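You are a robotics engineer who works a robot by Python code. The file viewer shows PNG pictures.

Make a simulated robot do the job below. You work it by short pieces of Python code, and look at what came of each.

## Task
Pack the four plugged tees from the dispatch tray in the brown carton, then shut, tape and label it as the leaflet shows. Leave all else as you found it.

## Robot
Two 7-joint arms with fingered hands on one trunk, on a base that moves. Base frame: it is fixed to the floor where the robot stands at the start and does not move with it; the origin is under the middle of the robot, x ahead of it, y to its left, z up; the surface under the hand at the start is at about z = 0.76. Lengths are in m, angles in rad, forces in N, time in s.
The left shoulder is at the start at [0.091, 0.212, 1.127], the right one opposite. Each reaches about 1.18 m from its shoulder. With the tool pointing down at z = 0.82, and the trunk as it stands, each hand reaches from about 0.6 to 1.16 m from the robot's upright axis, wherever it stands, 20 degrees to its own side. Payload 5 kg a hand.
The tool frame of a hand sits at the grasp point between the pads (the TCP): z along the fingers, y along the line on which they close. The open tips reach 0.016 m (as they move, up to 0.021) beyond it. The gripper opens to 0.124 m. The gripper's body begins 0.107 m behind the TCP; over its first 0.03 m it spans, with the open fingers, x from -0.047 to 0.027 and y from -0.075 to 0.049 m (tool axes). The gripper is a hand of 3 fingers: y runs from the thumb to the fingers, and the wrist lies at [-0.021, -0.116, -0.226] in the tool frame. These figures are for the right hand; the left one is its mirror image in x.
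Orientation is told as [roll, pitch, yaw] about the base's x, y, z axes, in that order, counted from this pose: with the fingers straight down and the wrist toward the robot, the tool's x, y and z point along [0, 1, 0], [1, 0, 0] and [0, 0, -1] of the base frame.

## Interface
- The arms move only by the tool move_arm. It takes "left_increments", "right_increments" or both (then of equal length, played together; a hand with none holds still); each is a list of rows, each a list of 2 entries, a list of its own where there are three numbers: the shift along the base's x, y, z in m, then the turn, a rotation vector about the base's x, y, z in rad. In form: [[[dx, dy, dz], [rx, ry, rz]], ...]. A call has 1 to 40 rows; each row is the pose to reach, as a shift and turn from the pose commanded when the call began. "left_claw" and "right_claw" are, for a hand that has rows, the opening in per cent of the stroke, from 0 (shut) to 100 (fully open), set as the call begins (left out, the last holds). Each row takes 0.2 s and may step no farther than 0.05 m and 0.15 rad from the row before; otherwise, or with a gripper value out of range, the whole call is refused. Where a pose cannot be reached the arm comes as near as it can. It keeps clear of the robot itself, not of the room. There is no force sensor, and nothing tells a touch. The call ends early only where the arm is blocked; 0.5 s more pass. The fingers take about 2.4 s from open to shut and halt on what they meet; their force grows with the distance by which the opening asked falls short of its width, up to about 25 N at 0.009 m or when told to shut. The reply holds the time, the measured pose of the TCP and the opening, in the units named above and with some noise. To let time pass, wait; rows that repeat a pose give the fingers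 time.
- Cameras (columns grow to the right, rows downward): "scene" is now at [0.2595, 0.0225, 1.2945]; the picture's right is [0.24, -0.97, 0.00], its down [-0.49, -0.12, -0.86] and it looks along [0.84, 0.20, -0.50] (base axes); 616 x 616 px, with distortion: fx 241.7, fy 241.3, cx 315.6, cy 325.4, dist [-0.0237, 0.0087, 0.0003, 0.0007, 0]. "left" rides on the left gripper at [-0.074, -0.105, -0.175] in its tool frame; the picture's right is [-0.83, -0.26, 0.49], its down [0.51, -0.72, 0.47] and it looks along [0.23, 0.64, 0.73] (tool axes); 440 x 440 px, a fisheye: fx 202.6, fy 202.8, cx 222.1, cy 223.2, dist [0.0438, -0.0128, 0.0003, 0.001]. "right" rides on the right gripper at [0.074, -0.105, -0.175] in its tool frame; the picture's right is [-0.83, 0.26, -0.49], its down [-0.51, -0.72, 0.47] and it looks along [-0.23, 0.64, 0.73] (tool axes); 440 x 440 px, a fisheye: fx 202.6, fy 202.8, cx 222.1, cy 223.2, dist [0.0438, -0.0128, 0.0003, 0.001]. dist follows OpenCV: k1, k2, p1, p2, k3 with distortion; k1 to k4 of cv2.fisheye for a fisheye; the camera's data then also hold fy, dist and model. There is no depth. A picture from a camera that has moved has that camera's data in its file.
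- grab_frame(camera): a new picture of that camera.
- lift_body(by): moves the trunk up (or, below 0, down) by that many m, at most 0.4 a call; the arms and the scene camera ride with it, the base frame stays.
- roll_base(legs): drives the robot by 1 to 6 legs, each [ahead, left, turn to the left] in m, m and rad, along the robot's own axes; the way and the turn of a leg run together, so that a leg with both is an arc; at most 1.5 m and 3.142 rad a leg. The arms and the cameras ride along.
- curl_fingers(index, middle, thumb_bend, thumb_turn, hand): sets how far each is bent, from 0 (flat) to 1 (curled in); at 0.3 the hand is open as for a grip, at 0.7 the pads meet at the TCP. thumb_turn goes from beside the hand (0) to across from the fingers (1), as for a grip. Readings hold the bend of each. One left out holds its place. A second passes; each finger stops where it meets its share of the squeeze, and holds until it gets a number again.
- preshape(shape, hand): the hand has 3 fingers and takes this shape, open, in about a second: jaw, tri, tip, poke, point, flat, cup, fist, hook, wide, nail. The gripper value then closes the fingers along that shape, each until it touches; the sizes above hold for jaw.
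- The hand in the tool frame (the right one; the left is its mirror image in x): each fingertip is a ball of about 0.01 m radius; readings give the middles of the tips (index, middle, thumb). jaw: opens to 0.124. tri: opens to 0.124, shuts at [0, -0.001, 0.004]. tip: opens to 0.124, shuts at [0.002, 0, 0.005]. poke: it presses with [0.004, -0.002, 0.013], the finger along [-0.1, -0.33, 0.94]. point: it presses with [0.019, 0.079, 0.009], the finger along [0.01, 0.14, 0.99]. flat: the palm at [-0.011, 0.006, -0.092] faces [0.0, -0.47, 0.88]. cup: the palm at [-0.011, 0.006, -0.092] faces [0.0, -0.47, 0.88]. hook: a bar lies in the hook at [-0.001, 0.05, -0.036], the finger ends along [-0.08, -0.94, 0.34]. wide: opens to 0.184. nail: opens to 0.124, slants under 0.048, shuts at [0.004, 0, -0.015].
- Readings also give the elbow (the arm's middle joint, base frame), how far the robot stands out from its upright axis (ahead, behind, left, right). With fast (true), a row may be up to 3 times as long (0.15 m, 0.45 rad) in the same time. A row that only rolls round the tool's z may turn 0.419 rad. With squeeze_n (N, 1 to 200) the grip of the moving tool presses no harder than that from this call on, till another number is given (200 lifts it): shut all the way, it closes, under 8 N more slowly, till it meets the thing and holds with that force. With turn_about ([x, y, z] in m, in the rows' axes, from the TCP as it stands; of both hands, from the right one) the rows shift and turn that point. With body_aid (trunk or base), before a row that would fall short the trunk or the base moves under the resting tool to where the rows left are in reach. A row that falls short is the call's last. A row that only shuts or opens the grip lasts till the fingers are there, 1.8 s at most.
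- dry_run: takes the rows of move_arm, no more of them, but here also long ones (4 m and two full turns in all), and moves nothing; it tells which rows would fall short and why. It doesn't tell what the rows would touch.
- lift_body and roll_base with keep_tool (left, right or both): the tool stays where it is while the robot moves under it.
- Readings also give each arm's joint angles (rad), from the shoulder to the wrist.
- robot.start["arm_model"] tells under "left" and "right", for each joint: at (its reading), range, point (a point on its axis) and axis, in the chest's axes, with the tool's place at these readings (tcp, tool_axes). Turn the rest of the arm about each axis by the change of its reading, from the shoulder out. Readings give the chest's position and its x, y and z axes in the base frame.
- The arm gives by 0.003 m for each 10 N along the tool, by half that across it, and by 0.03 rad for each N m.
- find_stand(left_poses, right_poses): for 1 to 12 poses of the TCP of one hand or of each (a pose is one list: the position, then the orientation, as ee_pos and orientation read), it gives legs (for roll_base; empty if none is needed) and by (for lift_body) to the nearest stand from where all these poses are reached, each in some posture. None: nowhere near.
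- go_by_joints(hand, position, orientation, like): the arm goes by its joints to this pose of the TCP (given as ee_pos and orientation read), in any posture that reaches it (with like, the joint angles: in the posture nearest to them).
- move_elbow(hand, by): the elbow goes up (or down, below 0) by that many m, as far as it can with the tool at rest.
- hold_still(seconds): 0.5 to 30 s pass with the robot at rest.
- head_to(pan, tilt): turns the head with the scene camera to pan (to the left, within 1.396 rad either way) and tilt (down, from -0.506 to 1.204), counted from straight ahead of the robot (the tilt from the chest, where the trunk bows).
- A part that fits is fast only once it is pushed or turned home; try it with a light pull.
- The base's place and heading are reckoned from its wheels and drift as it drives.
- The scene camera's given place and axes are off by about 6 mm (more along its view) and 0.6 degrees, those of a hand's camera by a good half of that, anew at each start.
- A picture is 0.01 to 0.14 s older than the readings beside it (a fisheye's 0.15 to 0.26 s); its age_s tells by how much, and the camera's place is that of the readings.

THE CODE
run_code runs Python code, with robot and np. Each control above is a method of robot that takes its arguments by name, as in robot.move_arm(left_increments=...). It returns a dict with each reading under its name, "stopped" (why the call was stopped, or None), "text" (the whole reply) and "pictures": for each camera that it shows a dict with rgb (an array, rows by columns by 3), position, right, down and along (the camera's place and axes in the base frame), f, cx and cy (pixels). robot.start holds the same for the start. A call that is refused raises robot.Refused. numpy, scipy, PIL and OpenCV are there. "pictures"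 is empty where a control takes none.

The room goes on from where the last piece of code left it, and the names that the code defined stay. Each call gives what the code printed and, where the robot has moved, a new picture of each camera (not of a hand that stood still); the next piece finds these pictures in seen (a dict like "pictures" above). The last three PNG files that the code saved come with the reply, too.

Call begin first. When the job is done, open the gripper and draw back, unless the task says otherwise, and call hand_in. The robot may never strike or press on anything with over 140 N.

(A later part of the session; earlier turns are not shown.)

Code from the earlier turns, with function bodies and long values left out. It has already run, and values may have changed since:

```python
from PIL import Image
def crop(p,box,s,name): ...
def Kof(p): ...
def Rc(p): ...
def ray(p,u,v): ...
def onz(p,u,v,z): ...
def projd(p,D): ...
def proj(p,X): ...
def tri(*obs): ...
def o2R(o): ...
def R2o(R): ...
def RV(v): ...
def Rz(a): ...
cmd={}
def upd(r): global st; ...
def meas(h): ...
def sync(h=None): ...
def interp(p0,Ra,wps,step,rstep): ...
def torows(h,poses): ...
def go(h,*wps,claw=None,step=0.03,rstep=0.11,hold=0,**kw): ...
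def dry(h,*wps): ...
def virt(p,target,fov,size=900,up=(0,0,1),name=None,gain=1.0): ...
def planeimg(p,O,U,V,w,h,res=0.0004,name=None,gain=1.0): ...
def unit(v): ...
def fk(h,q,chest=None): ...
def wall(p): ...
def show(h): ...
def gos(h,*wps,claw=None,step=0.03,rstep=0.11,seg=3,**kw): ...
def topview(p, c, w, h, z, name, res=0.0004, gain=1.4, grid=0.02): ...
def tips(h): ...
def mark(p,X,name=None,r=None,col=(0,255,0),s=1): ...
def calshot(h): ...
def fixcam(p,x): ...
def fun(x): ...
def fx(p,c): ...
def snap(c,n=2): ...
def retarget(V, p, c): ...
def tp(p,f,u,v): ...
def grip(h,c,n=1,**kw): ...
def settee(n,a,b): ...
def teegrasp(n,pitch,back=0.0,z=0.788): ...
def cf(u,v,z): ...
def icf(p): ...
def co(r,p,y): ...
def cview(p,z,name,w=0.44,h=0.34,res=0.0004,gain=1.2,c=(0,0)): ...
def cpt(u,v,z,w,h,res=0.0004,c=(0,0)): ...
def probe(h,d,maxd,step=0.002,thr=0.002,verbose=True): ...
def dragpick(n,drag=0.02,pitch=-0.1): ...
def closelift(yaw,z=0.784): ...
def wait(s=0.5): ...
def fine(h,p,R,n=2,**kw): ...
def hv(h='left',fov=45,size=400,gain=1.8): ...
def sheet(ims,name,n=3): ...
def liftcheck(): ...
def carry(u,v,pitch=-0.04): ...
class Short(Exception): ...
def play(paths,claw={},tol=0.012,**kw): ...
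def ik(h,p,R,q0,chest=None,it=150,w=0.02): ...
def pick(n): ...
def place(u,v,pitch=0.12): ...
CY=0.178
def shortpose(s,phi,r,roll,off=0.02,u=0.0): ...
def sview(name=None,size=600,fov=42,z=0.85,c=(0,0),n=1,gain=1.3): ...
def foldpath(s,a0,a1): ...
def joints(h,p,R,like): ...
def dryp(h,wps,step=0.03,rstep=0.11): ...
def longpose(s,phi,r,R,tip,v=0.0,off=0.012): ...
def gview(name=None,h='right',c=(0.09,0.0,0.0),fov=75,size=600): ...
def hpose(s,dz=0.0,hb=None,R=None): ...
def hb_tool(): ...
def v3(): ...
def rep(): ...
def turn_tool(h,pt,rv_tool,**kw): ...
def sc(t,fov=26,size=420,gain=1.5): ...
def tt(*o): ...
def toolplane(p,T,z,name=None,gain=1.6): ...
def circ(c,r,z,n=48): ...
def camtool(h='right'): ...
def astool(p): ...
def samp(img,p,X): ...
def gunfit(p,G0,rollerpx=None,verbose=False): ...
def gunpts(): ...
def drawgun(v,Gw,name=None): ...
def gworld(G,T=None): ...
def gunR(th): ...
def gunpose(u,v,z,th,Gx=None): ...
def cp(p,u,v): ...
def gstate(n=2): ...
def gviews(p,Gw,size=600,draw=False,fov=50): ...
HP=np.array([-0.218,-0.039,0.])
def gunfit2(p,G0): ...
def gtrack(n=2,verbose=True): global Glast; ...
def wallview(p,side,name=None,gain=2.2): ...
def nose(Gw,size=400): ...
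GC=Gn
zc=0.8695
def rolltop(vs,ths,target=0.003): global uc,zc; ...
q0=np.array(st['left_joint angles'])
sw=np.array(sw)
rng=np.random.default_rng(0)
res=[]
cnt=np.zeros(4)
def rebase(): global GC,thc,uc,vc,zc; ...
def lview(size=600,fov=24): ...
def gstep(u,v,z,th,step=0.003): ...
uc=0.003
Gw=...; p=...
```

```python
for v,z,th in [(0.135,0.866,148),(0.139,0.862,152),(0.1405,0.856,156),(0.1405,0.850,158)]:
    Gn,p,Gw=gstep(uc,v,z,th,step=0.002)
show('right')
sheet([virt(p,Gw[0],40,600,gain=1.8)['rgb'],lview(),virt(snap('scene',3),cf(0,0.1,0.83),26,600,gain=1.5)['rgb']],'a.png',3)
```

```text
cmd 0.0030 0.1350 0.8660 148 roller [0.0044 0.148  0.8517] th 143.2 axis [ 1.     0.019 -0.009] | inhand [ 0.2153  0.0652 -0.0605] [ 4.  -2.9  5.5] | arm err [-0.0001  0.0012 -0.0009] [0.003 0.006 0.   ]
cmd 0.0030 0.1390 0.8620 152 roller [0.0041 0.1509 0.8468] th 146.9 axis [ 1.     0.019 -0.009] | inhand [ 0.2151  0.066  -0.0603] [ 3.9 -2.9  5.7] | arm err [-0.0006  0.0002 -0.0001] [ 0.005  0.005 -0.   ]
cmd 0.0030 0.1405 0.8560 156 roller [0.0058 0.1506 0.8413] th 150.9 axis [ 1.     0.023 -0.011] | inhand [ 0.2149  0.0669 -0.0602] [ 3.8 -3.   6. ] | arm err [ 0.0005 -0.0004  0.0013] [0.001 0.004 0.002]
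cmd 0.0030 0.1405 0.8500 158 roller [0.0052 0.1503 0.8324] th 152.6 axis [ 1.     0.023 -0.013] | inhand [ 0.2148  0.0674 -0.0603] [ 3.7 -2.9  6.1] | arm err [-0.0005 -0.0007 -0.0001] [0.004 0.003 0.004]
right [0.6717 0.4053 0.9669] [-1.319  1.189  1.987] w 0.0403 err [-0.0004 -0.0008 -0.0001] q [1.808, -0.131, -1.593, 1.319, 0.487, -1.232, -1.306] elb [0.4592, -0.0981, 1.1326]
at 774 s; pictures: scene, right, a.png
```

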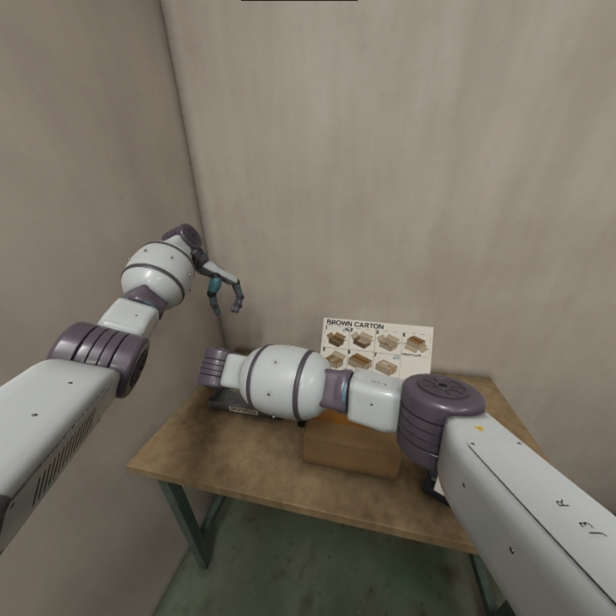

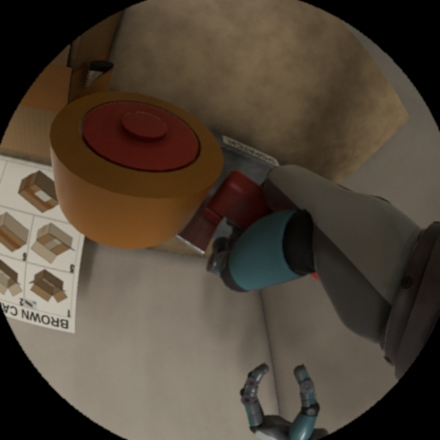

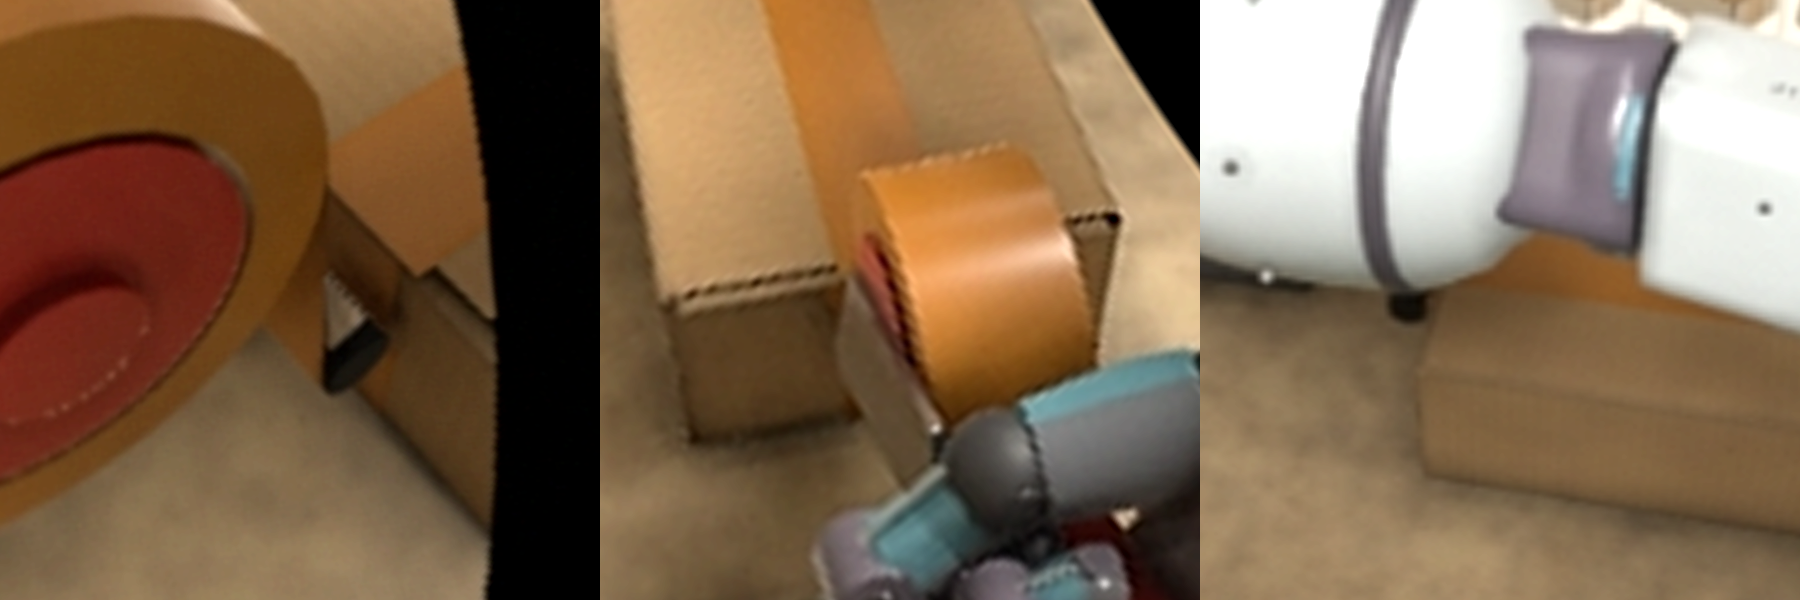

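```python
rebase()
uc=0.001
for v,z,th in [(0.146,0.835,156),(0.1425,0.835,158),(0.140,0.835,158),(0.138,0.834,158)]:
    Gn,p,Gw=gstep(uc,v,z,th,step=0.002)
show('right')
sheet([virt(p,Gw[0],40,600,gain=2.2)['rgb'],lview(),virt(snap('scene',3),cf(0,0.1,0.83),26,600,gain=1.5)['rgb']],'a.png',3)
wallview(p,1,'b.png')
```

```text
roller [0.0052 0.1503 0.8323] th 152.5 axis [ 1.     0.024 -0.013] | inhand [ 0.2148  0.0675 -0.0602] [ 3.7 -2.9  6.1] | arm err [-0.0005 -0.0007 -0.0001] [0.004 0.003 0.004]
cmd roller [0.0055 0.1508 0.8329] th 152.8 axis [ 1.    0.02 -0.01]
cmd 0.0010 0.1460 0.8350 156 roller [0.     0.1464 0.8355] th 155.8 axis [ 1.    -0.002 -0.004] | inhand [ 0.2146  0.0679 -0.0601] [ 3.7 -2.9  6.3] | arm err [-0.0003 -0.0001  0.0007] [ 0.001  0.005 -0.002]
cmd 0.0010 0.1425 0.8350 158 roller [0.0009 0.1424 0.836 ] th 157.6 axis [ 1.    -0.001 -0.005] | inhand [ 0.2147  0.068  -0.06  ] [ 3.8 -3.   6.3] | arm err [ 0.0007 -0.0009  0.0017] [ 0.004  0.007 -0.001]
cmd 0.0010 0.1400 0.8350 158 roller [-0.0009  0.1434  0.8334] th 157.2 axis [ 1.    -0.006 -0.004] | inhand [ 0.2143  0.07   -0.0598] [ 3.7 -2.9  6.8] | arm err [-0.0007  0.0016  0.0007] [ 0.002  0.004 -0.006]
cmd 0.0010 0.1380 0.8340 158 roller [-0.001   0.1409  0.8303] th 156.4 axis [ 1.    -0.004 -0.006] | inhand [ 0.2137  0.0721 -0.0594] [ 3.5 -3.1  7.4] | arm err [-0.0007 -0.0007  0.0013] [ 0.007  0.005 -0.007]
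right [0.6697 0.4022 0.9537] [-1.283  1.277  1.991] w 0.0397 err [-0.0006 -0.0008  0.0013] q [1.812, -0.166, -1.635, 1.278, 0.492, -1.286, -1.325] elb [0.4532, -0.0806, 1.1347]
at 778 s; pictures: scene, right, a.png, b.png
```

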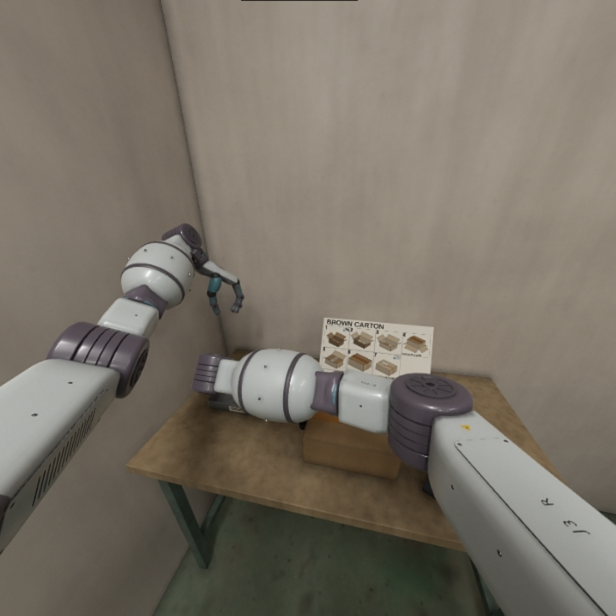

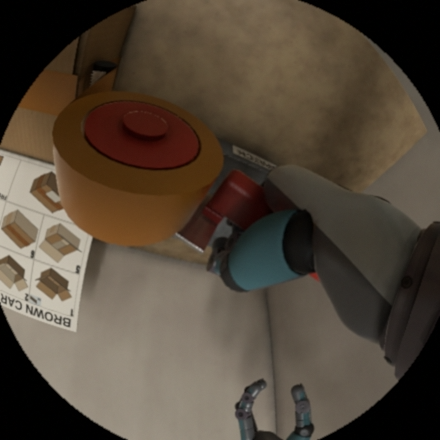

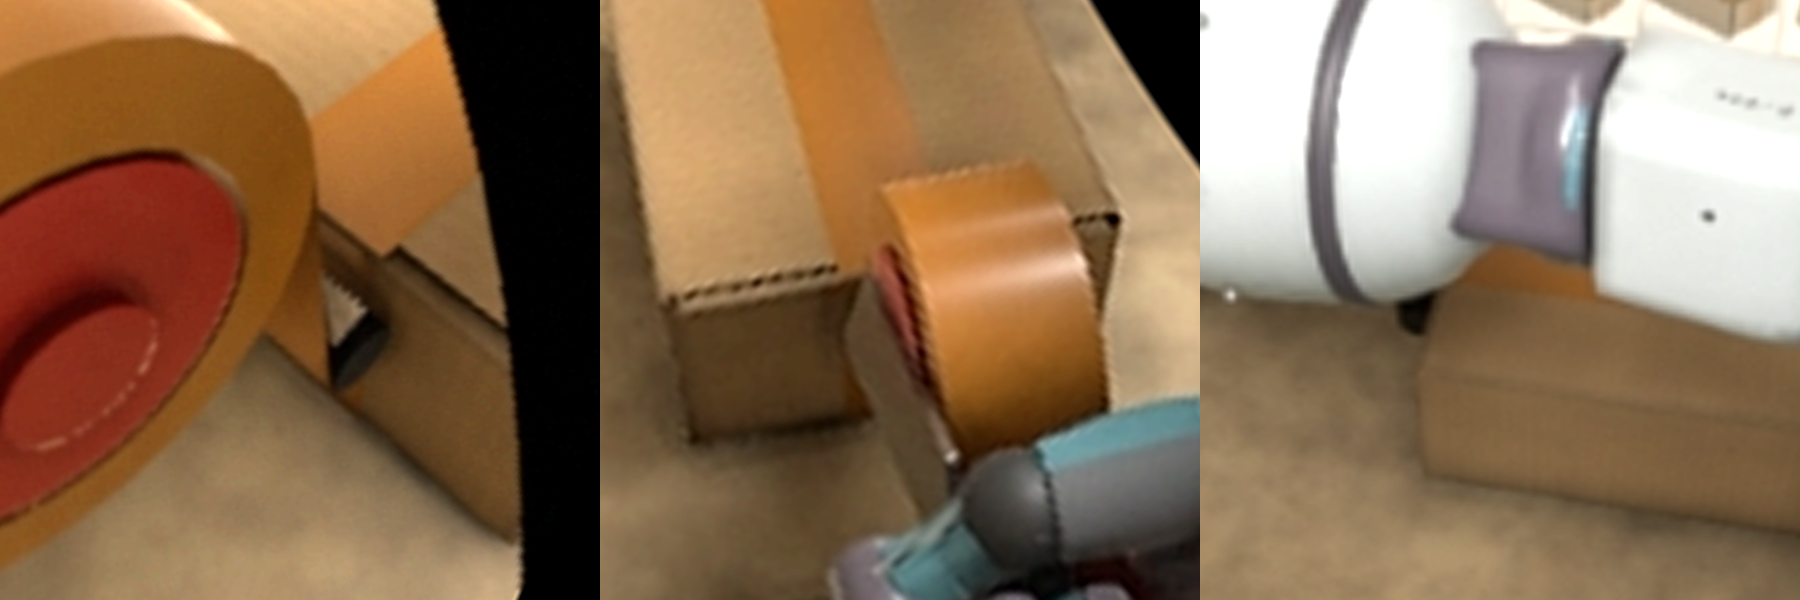

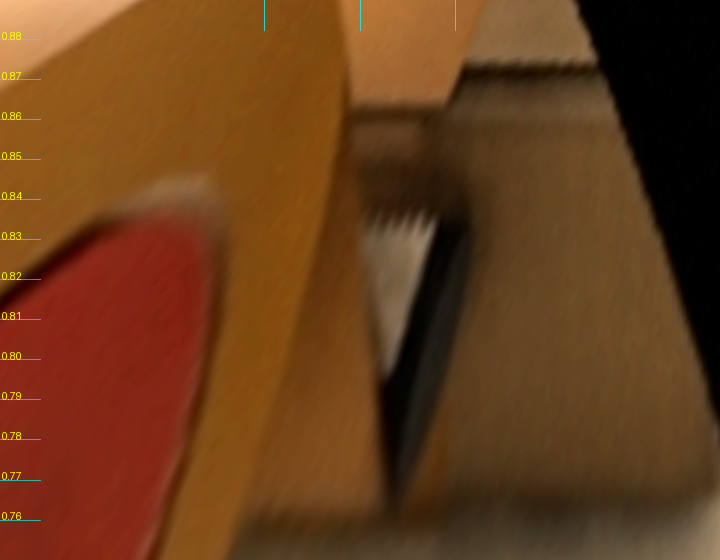

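```python
for v,z,th in [(0.136,0.832,159),(0.1345,0.828,160),(0.1335,0.823,160)]:
    Gn,p,Gw=gstep(uc,v,z,th,step=0.002)
show('right')
sheet([virt(p,Gw[0],30,600,gain=3)['rgb'],lview(),virt(snap('scene',3),cf(0,0.1,0.83),26,600,gain=1.5)['rgb']],'a.png',3)
wallview(p,1,'b.png',gain=3);
```

```text
cmd 0.0010 0.1360 0.8320 159 roller [-0.0006  0.1407  0.8237] th 156.3 axis [ 1.    -0.003 -0.008] | inhand [ 0.2128  0.0749 -0.0585] [ 3.4 -3.4  8.2] | arm err [-0.0002 -0.0012 -0.    ] [ 0.011  0.007 -0.01 ]
cmd 0.0010 0.1345 0.8280 160 roller [-0.0037  0.1424  0.8191] th 157.0 axis [ 0.999 -0.    -0.042] | inhand [ 0.2128  0.0753 -0.0605] [ 1.4 -3.2  8.2] | arm err [-0.0003  0.0011  0.0006] [ 0.016  0.006 -0.016]
cmd 0.0010 0.1335 0.8230 160 roller [-0.0053  0.1437  0.8141] th 156.8 axis [ 0.999 -0.002 -0.044] | inhand [ 0.2128  0.0754 -0.0606] [ 1.4 -3.2  8.2] | arm err [-0.0013  0.0027  0.0011] [ 0.018  0.007 -0.018]
right [0.6686 0.405  0.9359] [-1.252  1.299  2.01 ] w 0.0399 err [-0.0018  0.0025  0.0011] q [1.756, -0.182, -1.599, 1.244, 0.438, -1.307, -1.368] elb [0.4436, -0.0731, 1.1136]
at 781 s; pictures: scene, right, a.png, b.png
```

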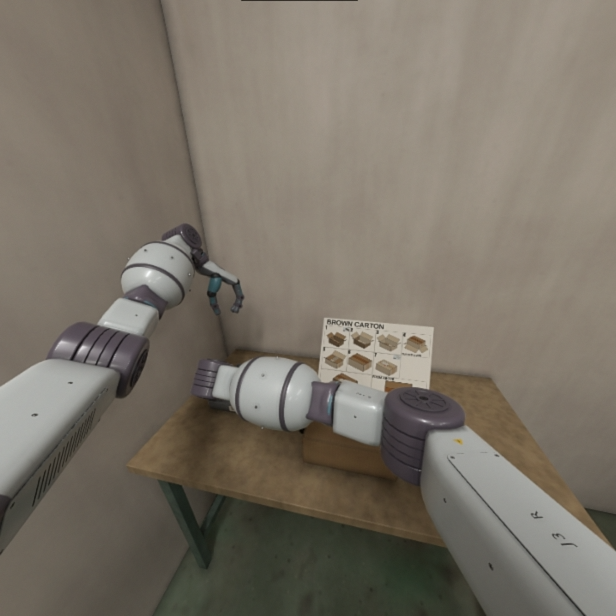

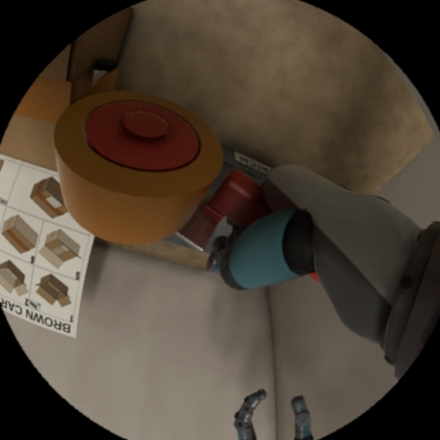

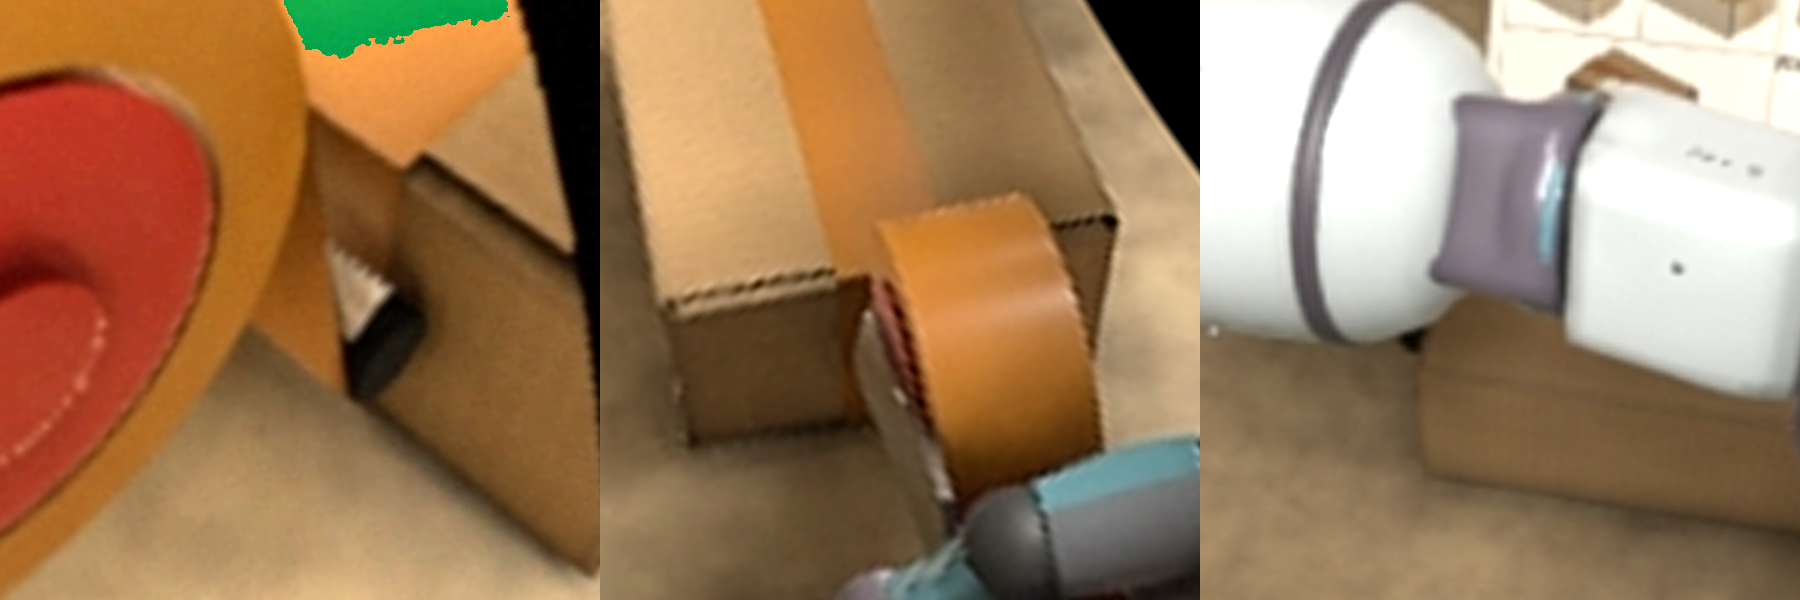

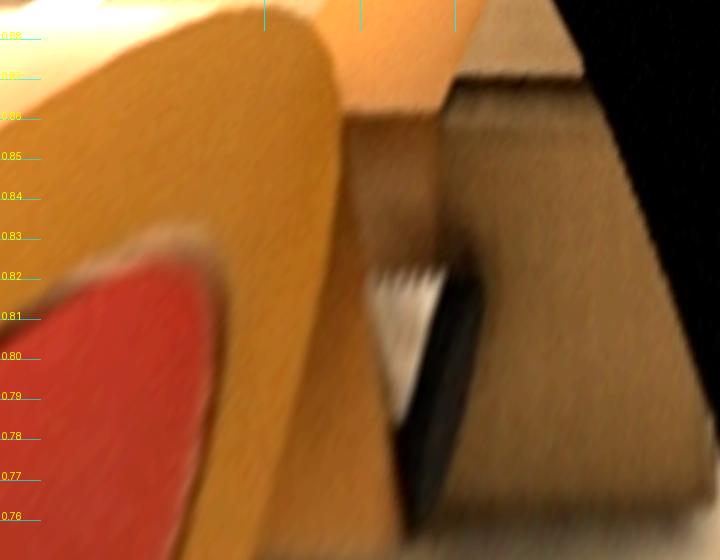

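```python
uc=0.003
for v,z,th in [(0.133,0.818,160),(0.1325,0.813,160),(0.132,0.808,159)]:
    Gn,p,Gw=gstep(uc,v,z,th,step=0.002)
show('right')
sheet([virt(p,Gw[0],30,600,gain=3.0)['rgb'],lview(),virt(snap('scene',3),cf(0,0.1,0.83),26,600,gain=1.5)['rgb']],'a.png',3)
wallview(p,1,'b.png',gain=3.0);
```

```text
cmd 0.0030 0.1330 0.8180 160 roller [-0.0039  0.1442  0.8077] th 156.4 axis [ 0.999 -0.008 -0.045] | inhand [ 0.2125  0.0765 -0.0607] [ 1.4 -3.1  8.5] | arm err [-0.001   0.0026  0.0009] [ 0.02   0.008 -0.022]
cmd 0.0030 0.1325 0.8130 160 roller [-0.0032  0.1434  0.8021] th 156.4 axis [ 0.999 -0.002 -0.045] | inhand [ 0.2125  0.0766 -0.0602] [ 1.3 -3.2  8.5] | arm err [-0.0014  0.0026  0.0005] [ 0.02   0.008 -0.019]
cmd 0.0030 0.1320 0.8080 159 roller [-0.0009  0.1414  0.7962] th 155.3 axis [ 0.999  0.002 -0.042] | inhand [ 0.2124  0.0764 -0.0606] [ 1.4 -3.2  8.5] | arm err [ 0.0001  0.0009 -0.0002] [ 0.023  0.006 -0.014]
right [0.6729 0.4004 0.9229] [-1.277  1.278  1.99 ] w 0.0399 err [-0.0001  0.0009 -0.0002] q [1.738, -0.169, -1.602, 1.246, 0.419, -1.279, -1.349] elb [0.4421, -0.0798, 1.1021]
at 784 s; pictures: scene, right, a.png, b.png
```

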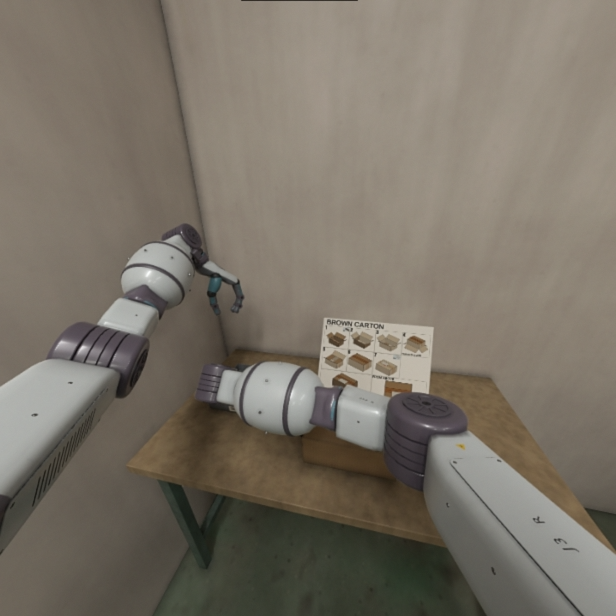

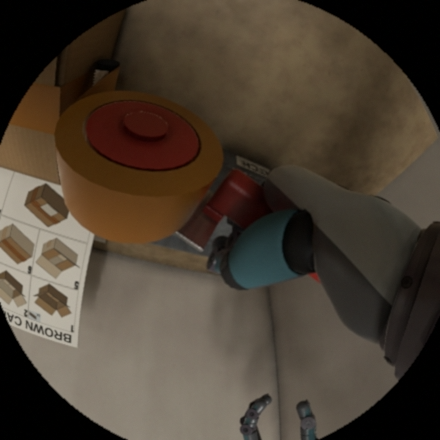

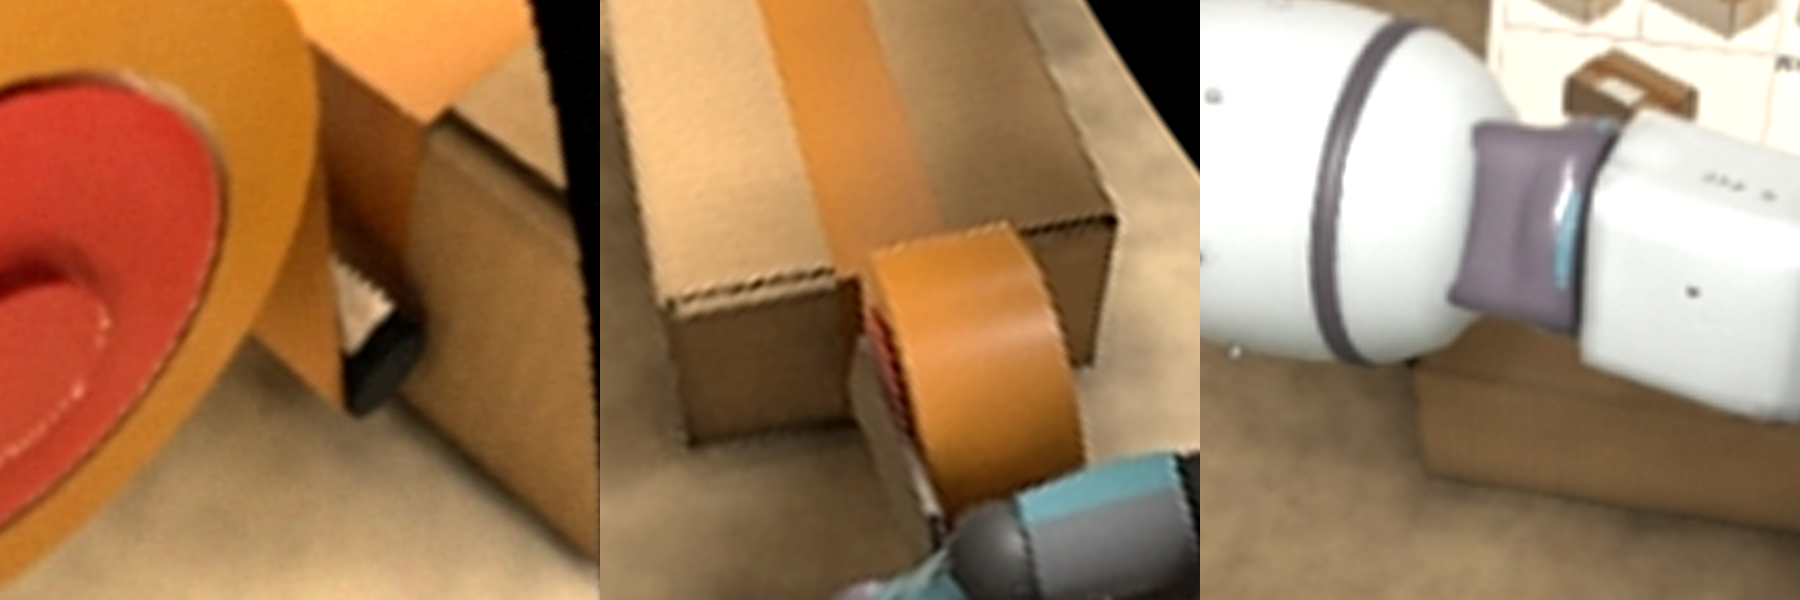

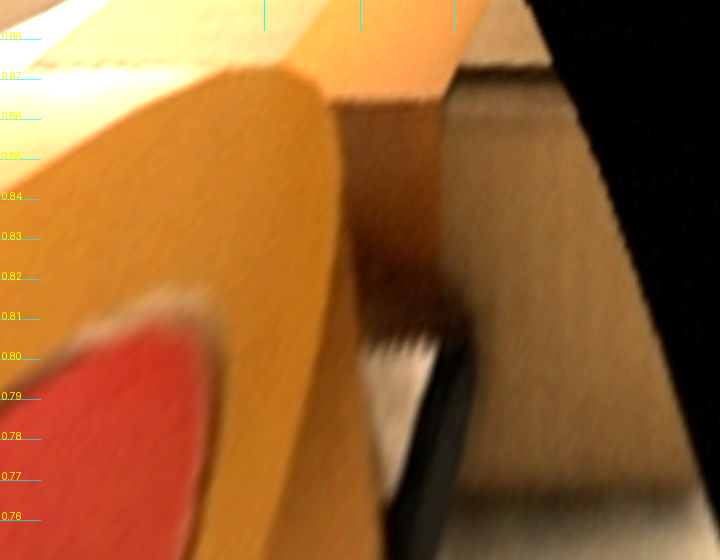

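```python
rebase()
v0,z0=vc,zc
out=[]
for th in [150,143,136,131]:
    z0=min(z0+0.0008,0.803)
    Gn,p,Gw=gstep(uc,v0,z0,th,step=0.004)
    out.append(virt(p,Gw[0],26,450,gain=3.0)['rgb'])
show('right')
sheet(out,'a.png',4)
sheet([lview(),virt(snap('scene',3),cf(0,0.1,0.83),26,600,gain=1.5)['rgb']],'b.png',2)
```

```text
roller [-0.001   0.1414  0.796 ] th 155.3 axis [ 0.999  0.001 -0.042] | inhand [ 0.2124  0.0765 -0.0607] [ 1.4 -3.1  8.5] | arm err [ 0.0001  0.0009 -0.0002] [ 0.023  0.006 -0.014]
cmd roller [0.0021 0.1366 0.8   ] th 156.6 axis [ 0.999  0.014 -0.036]
cmd 0.0021 0.1366 0.8008 150 roller [-0.0007  0.1437  0.797 ] th 148.0 axis [ 1.    -0.009 -0.008] | inhand [ 0.2119  0.0784 -0.0601] [ 1.3 -3.2  9. ] | arm err [-0.0003  0.0013  0.0014] [ 0.025  0.007 -0.012]
cmd 0.0021 0.1366 0.8016 143 roller [-0.0008  0.1448  0.797 ] th 141.1 axis [ 1.    -0.005 -0.01 ] | inhand [ 0.2118  0.0789 -0.0597] [ 1.1 -3.4  9.2] | arm err [-0.0004  0.0021 -0.0004] [ 0.021  0.01  -0.013]
cmd 0.0021 0.1366 0.8024 136 roller [0.0014 0.142  0.8011] th 134.4 axis [ 1.    -0.001  0.001] | inhand [ 0.2118  0.0786 -0.0592] [ 1.6 -3.6  9.1] | arm err [-0.0003  0.0001  0.0017] [ 0.018  0.007 -0.005]
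cmd 0.0021 0.1366 0.8030 131 roller [0.0031 0.144  0.8002] th 128.8 axis [1.    0.004 0.007] | inhand [ 0.2114  0.08   -0.0585] [ 1.5 -3.8  9.5] | arm err [-0.0002  0.0002  0.0012] [ 0.021  0.004 -0.002]
right [0.6838 0.3271 0.9966] [-1.482  0.842  1.793] w 0.0401 err [-0.0002  0.0002  0.0012] q [1.688, 0.106, -1.445, 1.607, 0.284, -1.145, -1.091] elb [0.4754, -0.2087, 1.0827]
at 791 s; pictures: scene, right, a.png, b.png
```

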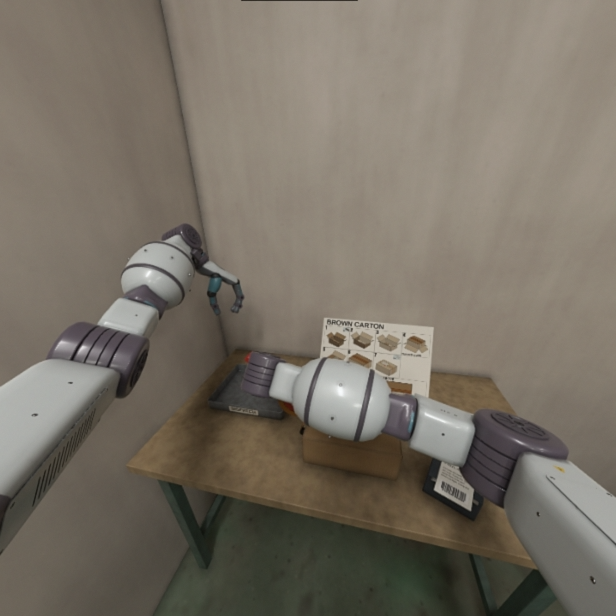

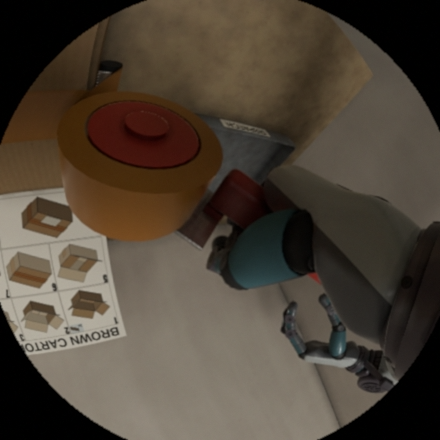

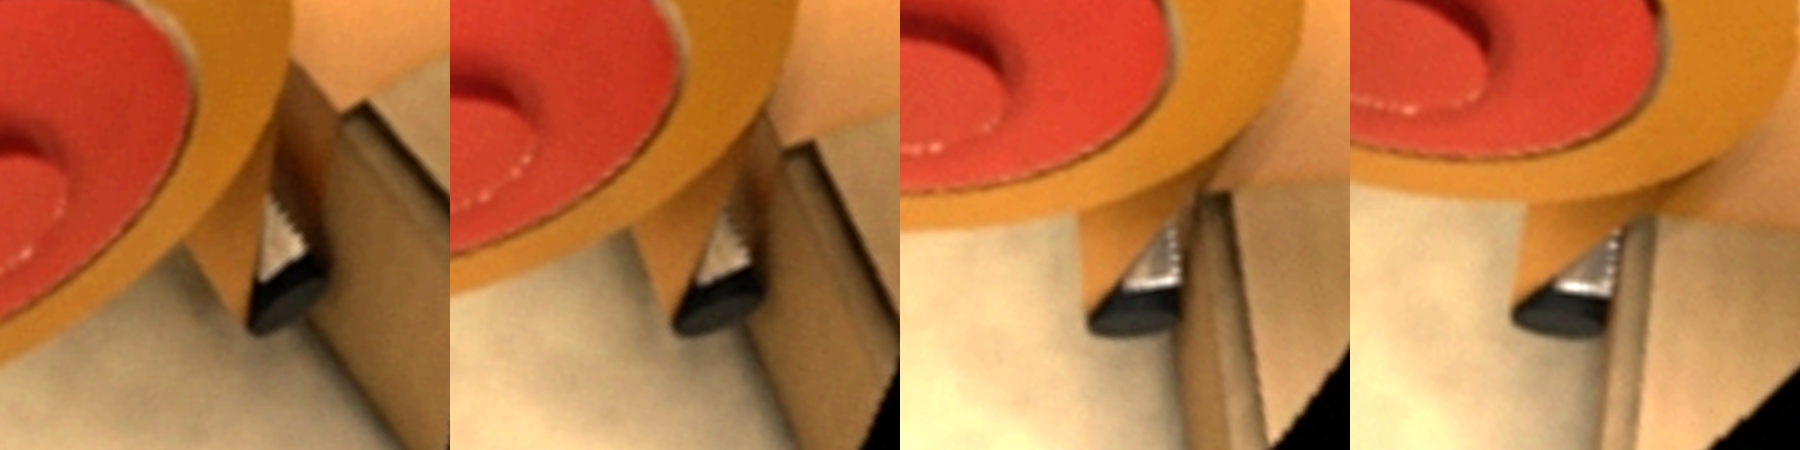

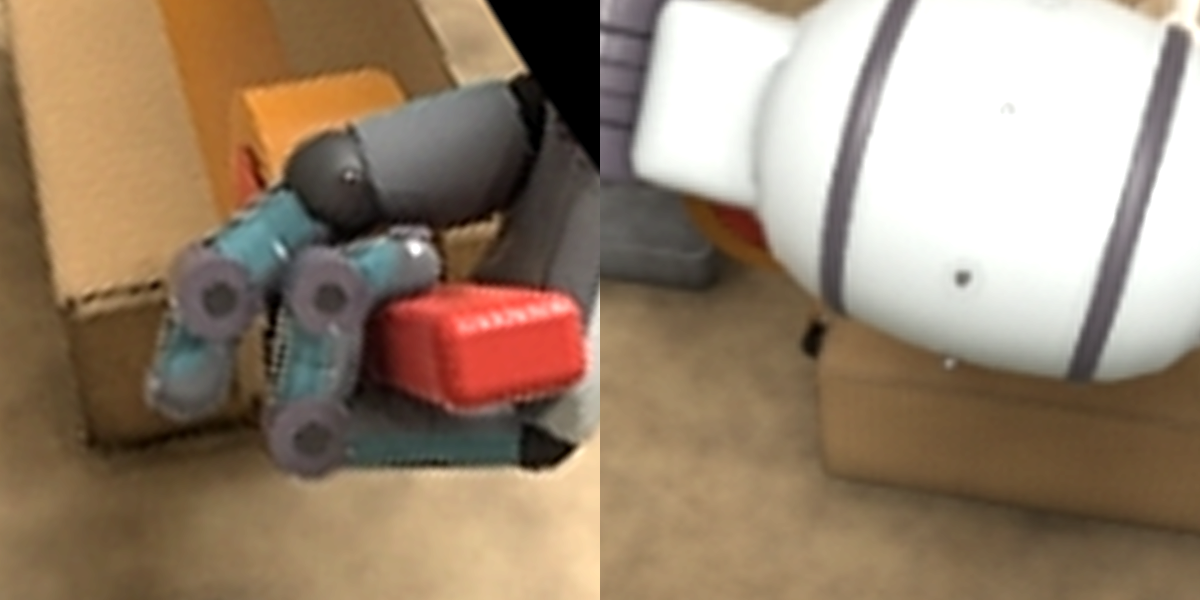

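```python
out=[]
for th,z0 in [(128,0.804),(125,0.805)]:
    Gn,p,Gw=gstep(uc,v0,z0,th,step=0.004)
    out.append(virt(p,Gw[0],26,600,gain=2.5)['rgb'])
show('right')
sheet(out+[virt(snap('scene',3),Gw[0],12,600,gain=1.8)['rgb']],'a.png',3)
```

```text
cmd 0.0021 0.1366 0.8040 128 roller [0.0035 0.1464 0.8005] th 125.6 axis [ 1.    -0.001  0.006] | inhand [ 0.2112  0.0813 -0.0584] [ 1.4 -3.8  9.8] | arm err [0.0007 0.0013 0.0007] [ 0.018  0.004 -0.009]
cmd 0.0021 0.1366 0.8050 125 roller [0.0019 0.1488 0.8032] th 122.5 axis [1.    0.    0.007] | inhand [ 0.2109  0.0815 -0.057 ] [ 1.4 -4.2  9.9] | arm err [-0.001   0.0028  0.0017] [ 0.02   0.009 -0.01 ]
right [0.6862 0.3091 1.0096] [-1.481  0.738  1.785] w 0.0401 err [-0.0015  0.0026  0.0017] q [1.662, 0.162, -1.401, 1.669, 0.26, -1.103, -1.033] elb [0.4721, -0.2357, 1.0763]
at 794 s; pictures: scene, right, a.png
```

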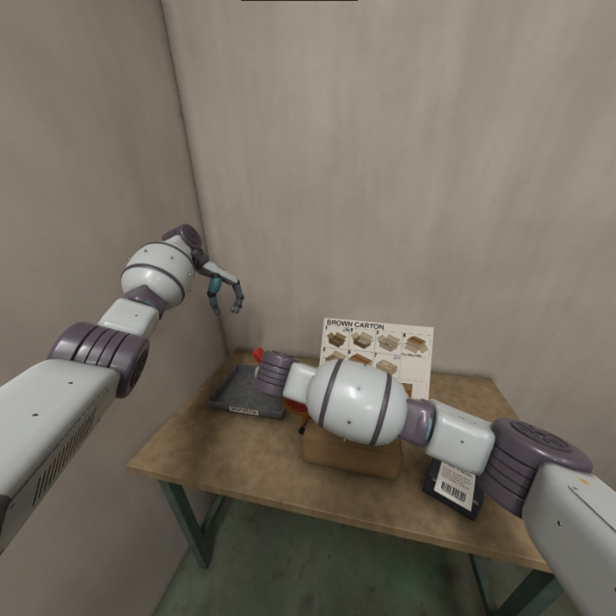

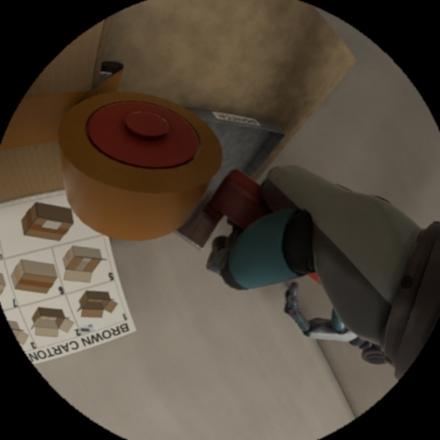

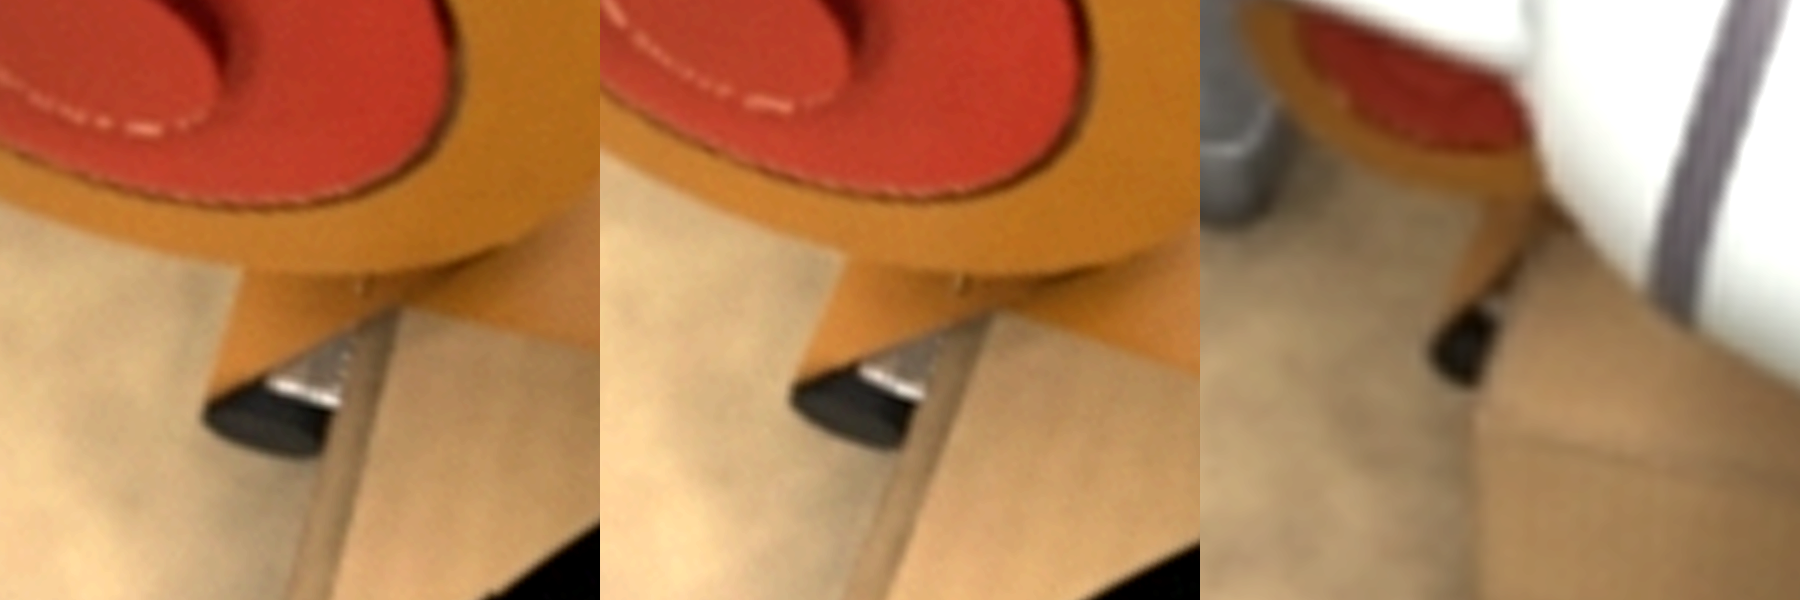

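```python
Gn,p,Gw=gstep(uc,v0,0.802,125,step=0.002)
Gn,p,Gw=gstep(uc,0.149,0.802,127,step=0.003)
a=virt(p,Gw[0],26,600,gain=2.5)['rgb']
Gn,p,Gw=gstep(uc,0.152,0.802,140,step=0.003)
b=virt(p,Gw[0],26,600,gain=2.5)['rgb']
sheet([a,b,virt(snap('scene',3),Gw[0],12,600,gain=1.8)['rgb']],'a.png',3)
```

```text
cmd 0.0021 0.1366 0.8020 125 roller [0.0013 0.1491 0.8033] th 122.6 axis [ 1.    -0.003  0.001] | inhand [ 0.2111  0.081  -0.0572] [ 1.4 -4.1  9.7] | arm err [-0.0005  0.0035  0.0043] [ 0.02   0.013 -0.013]
cmd 0.0021 0.1490 0.8020 127 roller [0.001  0.1472 0.8043] th 127.7 axis [ 1.     0.009 -0.002] | inhand [ 0.2129  0.0742 -0.0598] [ 1.3 -3.5  7.9] | arm err [-0.0008  0.0009  0.0003] [-0.002  0.007  0.003]
cmd 0.0021 0.1520 0.8020 140 roller [0.0018 0.1507 0.8059] th 140.4 axis [ 1.     0.007 -0.008] | inhand [ 0.213   0.0743 -0.0602] [ 1.3 -3.3  7.9] | arm err [ 0.0004 -0.0002  0.0022] [0.004 0.009 0.003]
at 800 s; pictures: scene, right, a.png
```

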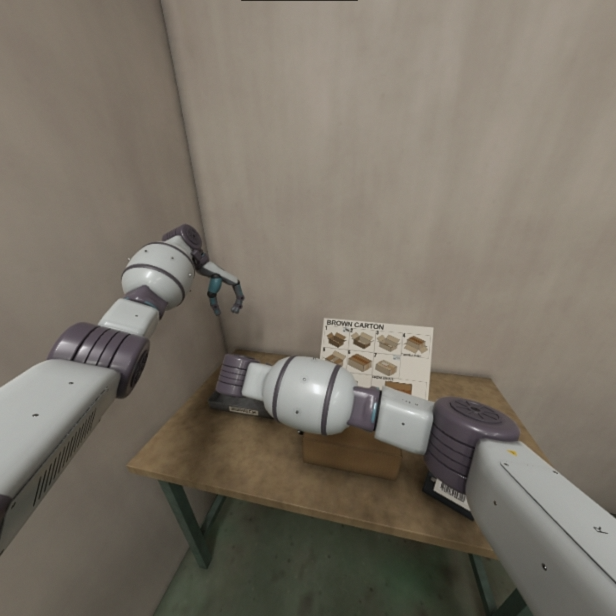

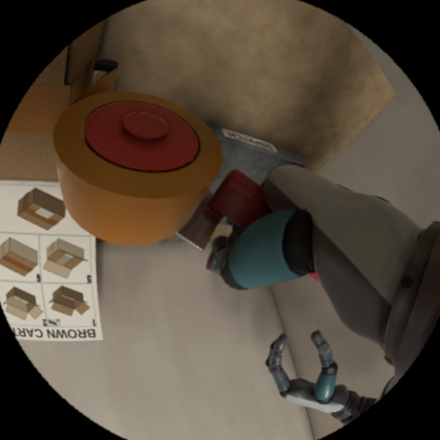

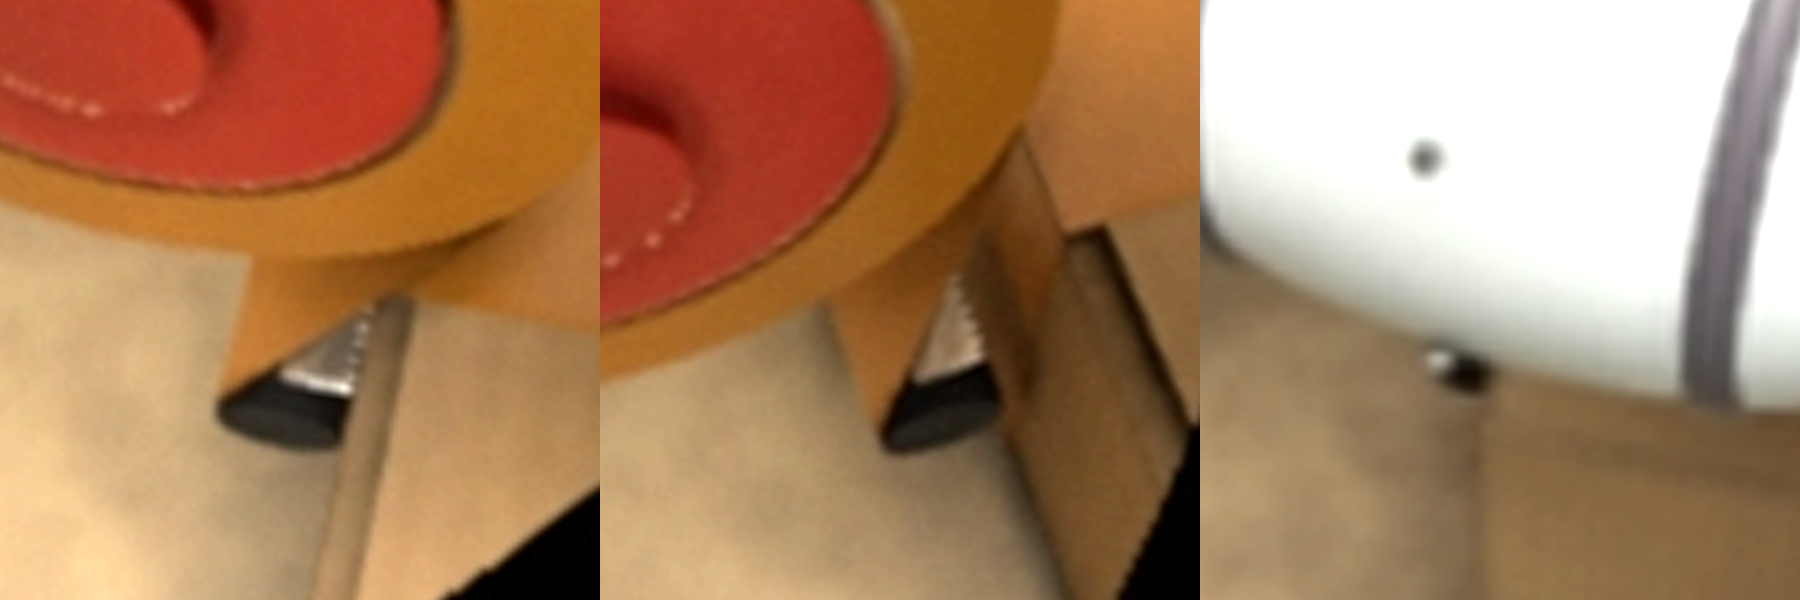

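```python
Gn,p,Gw=gstep(uc,0.152,0.802,152,step=0.003)
p=snap('right',4)
b=virt(p,Gw[0]+[0,0,0.01],22,800,gain=3.5)
sheet([b['rgb'],drawgun(virt(p,Gw[0]+[0,0,0.04],50,800,gain=2.5),Gw)],'a.png',2)
print(HP)
```

```text
cmd 0.0021 0.1520 0.8020 152 roller [0.0018 0.1496 0.8027] th 152.4 axis [ 1.     0.004 -0.007] | inhand [ 0.213   0.0747 -0.0603] [ 1.3 -3.2  8. ] | arm err [-0.     -0.0014 -0.0009] [0.002 0.006 0.001]
[-0.218 -0.039  0.   ]
at 804 s; pictures: scene, right, a.png
```

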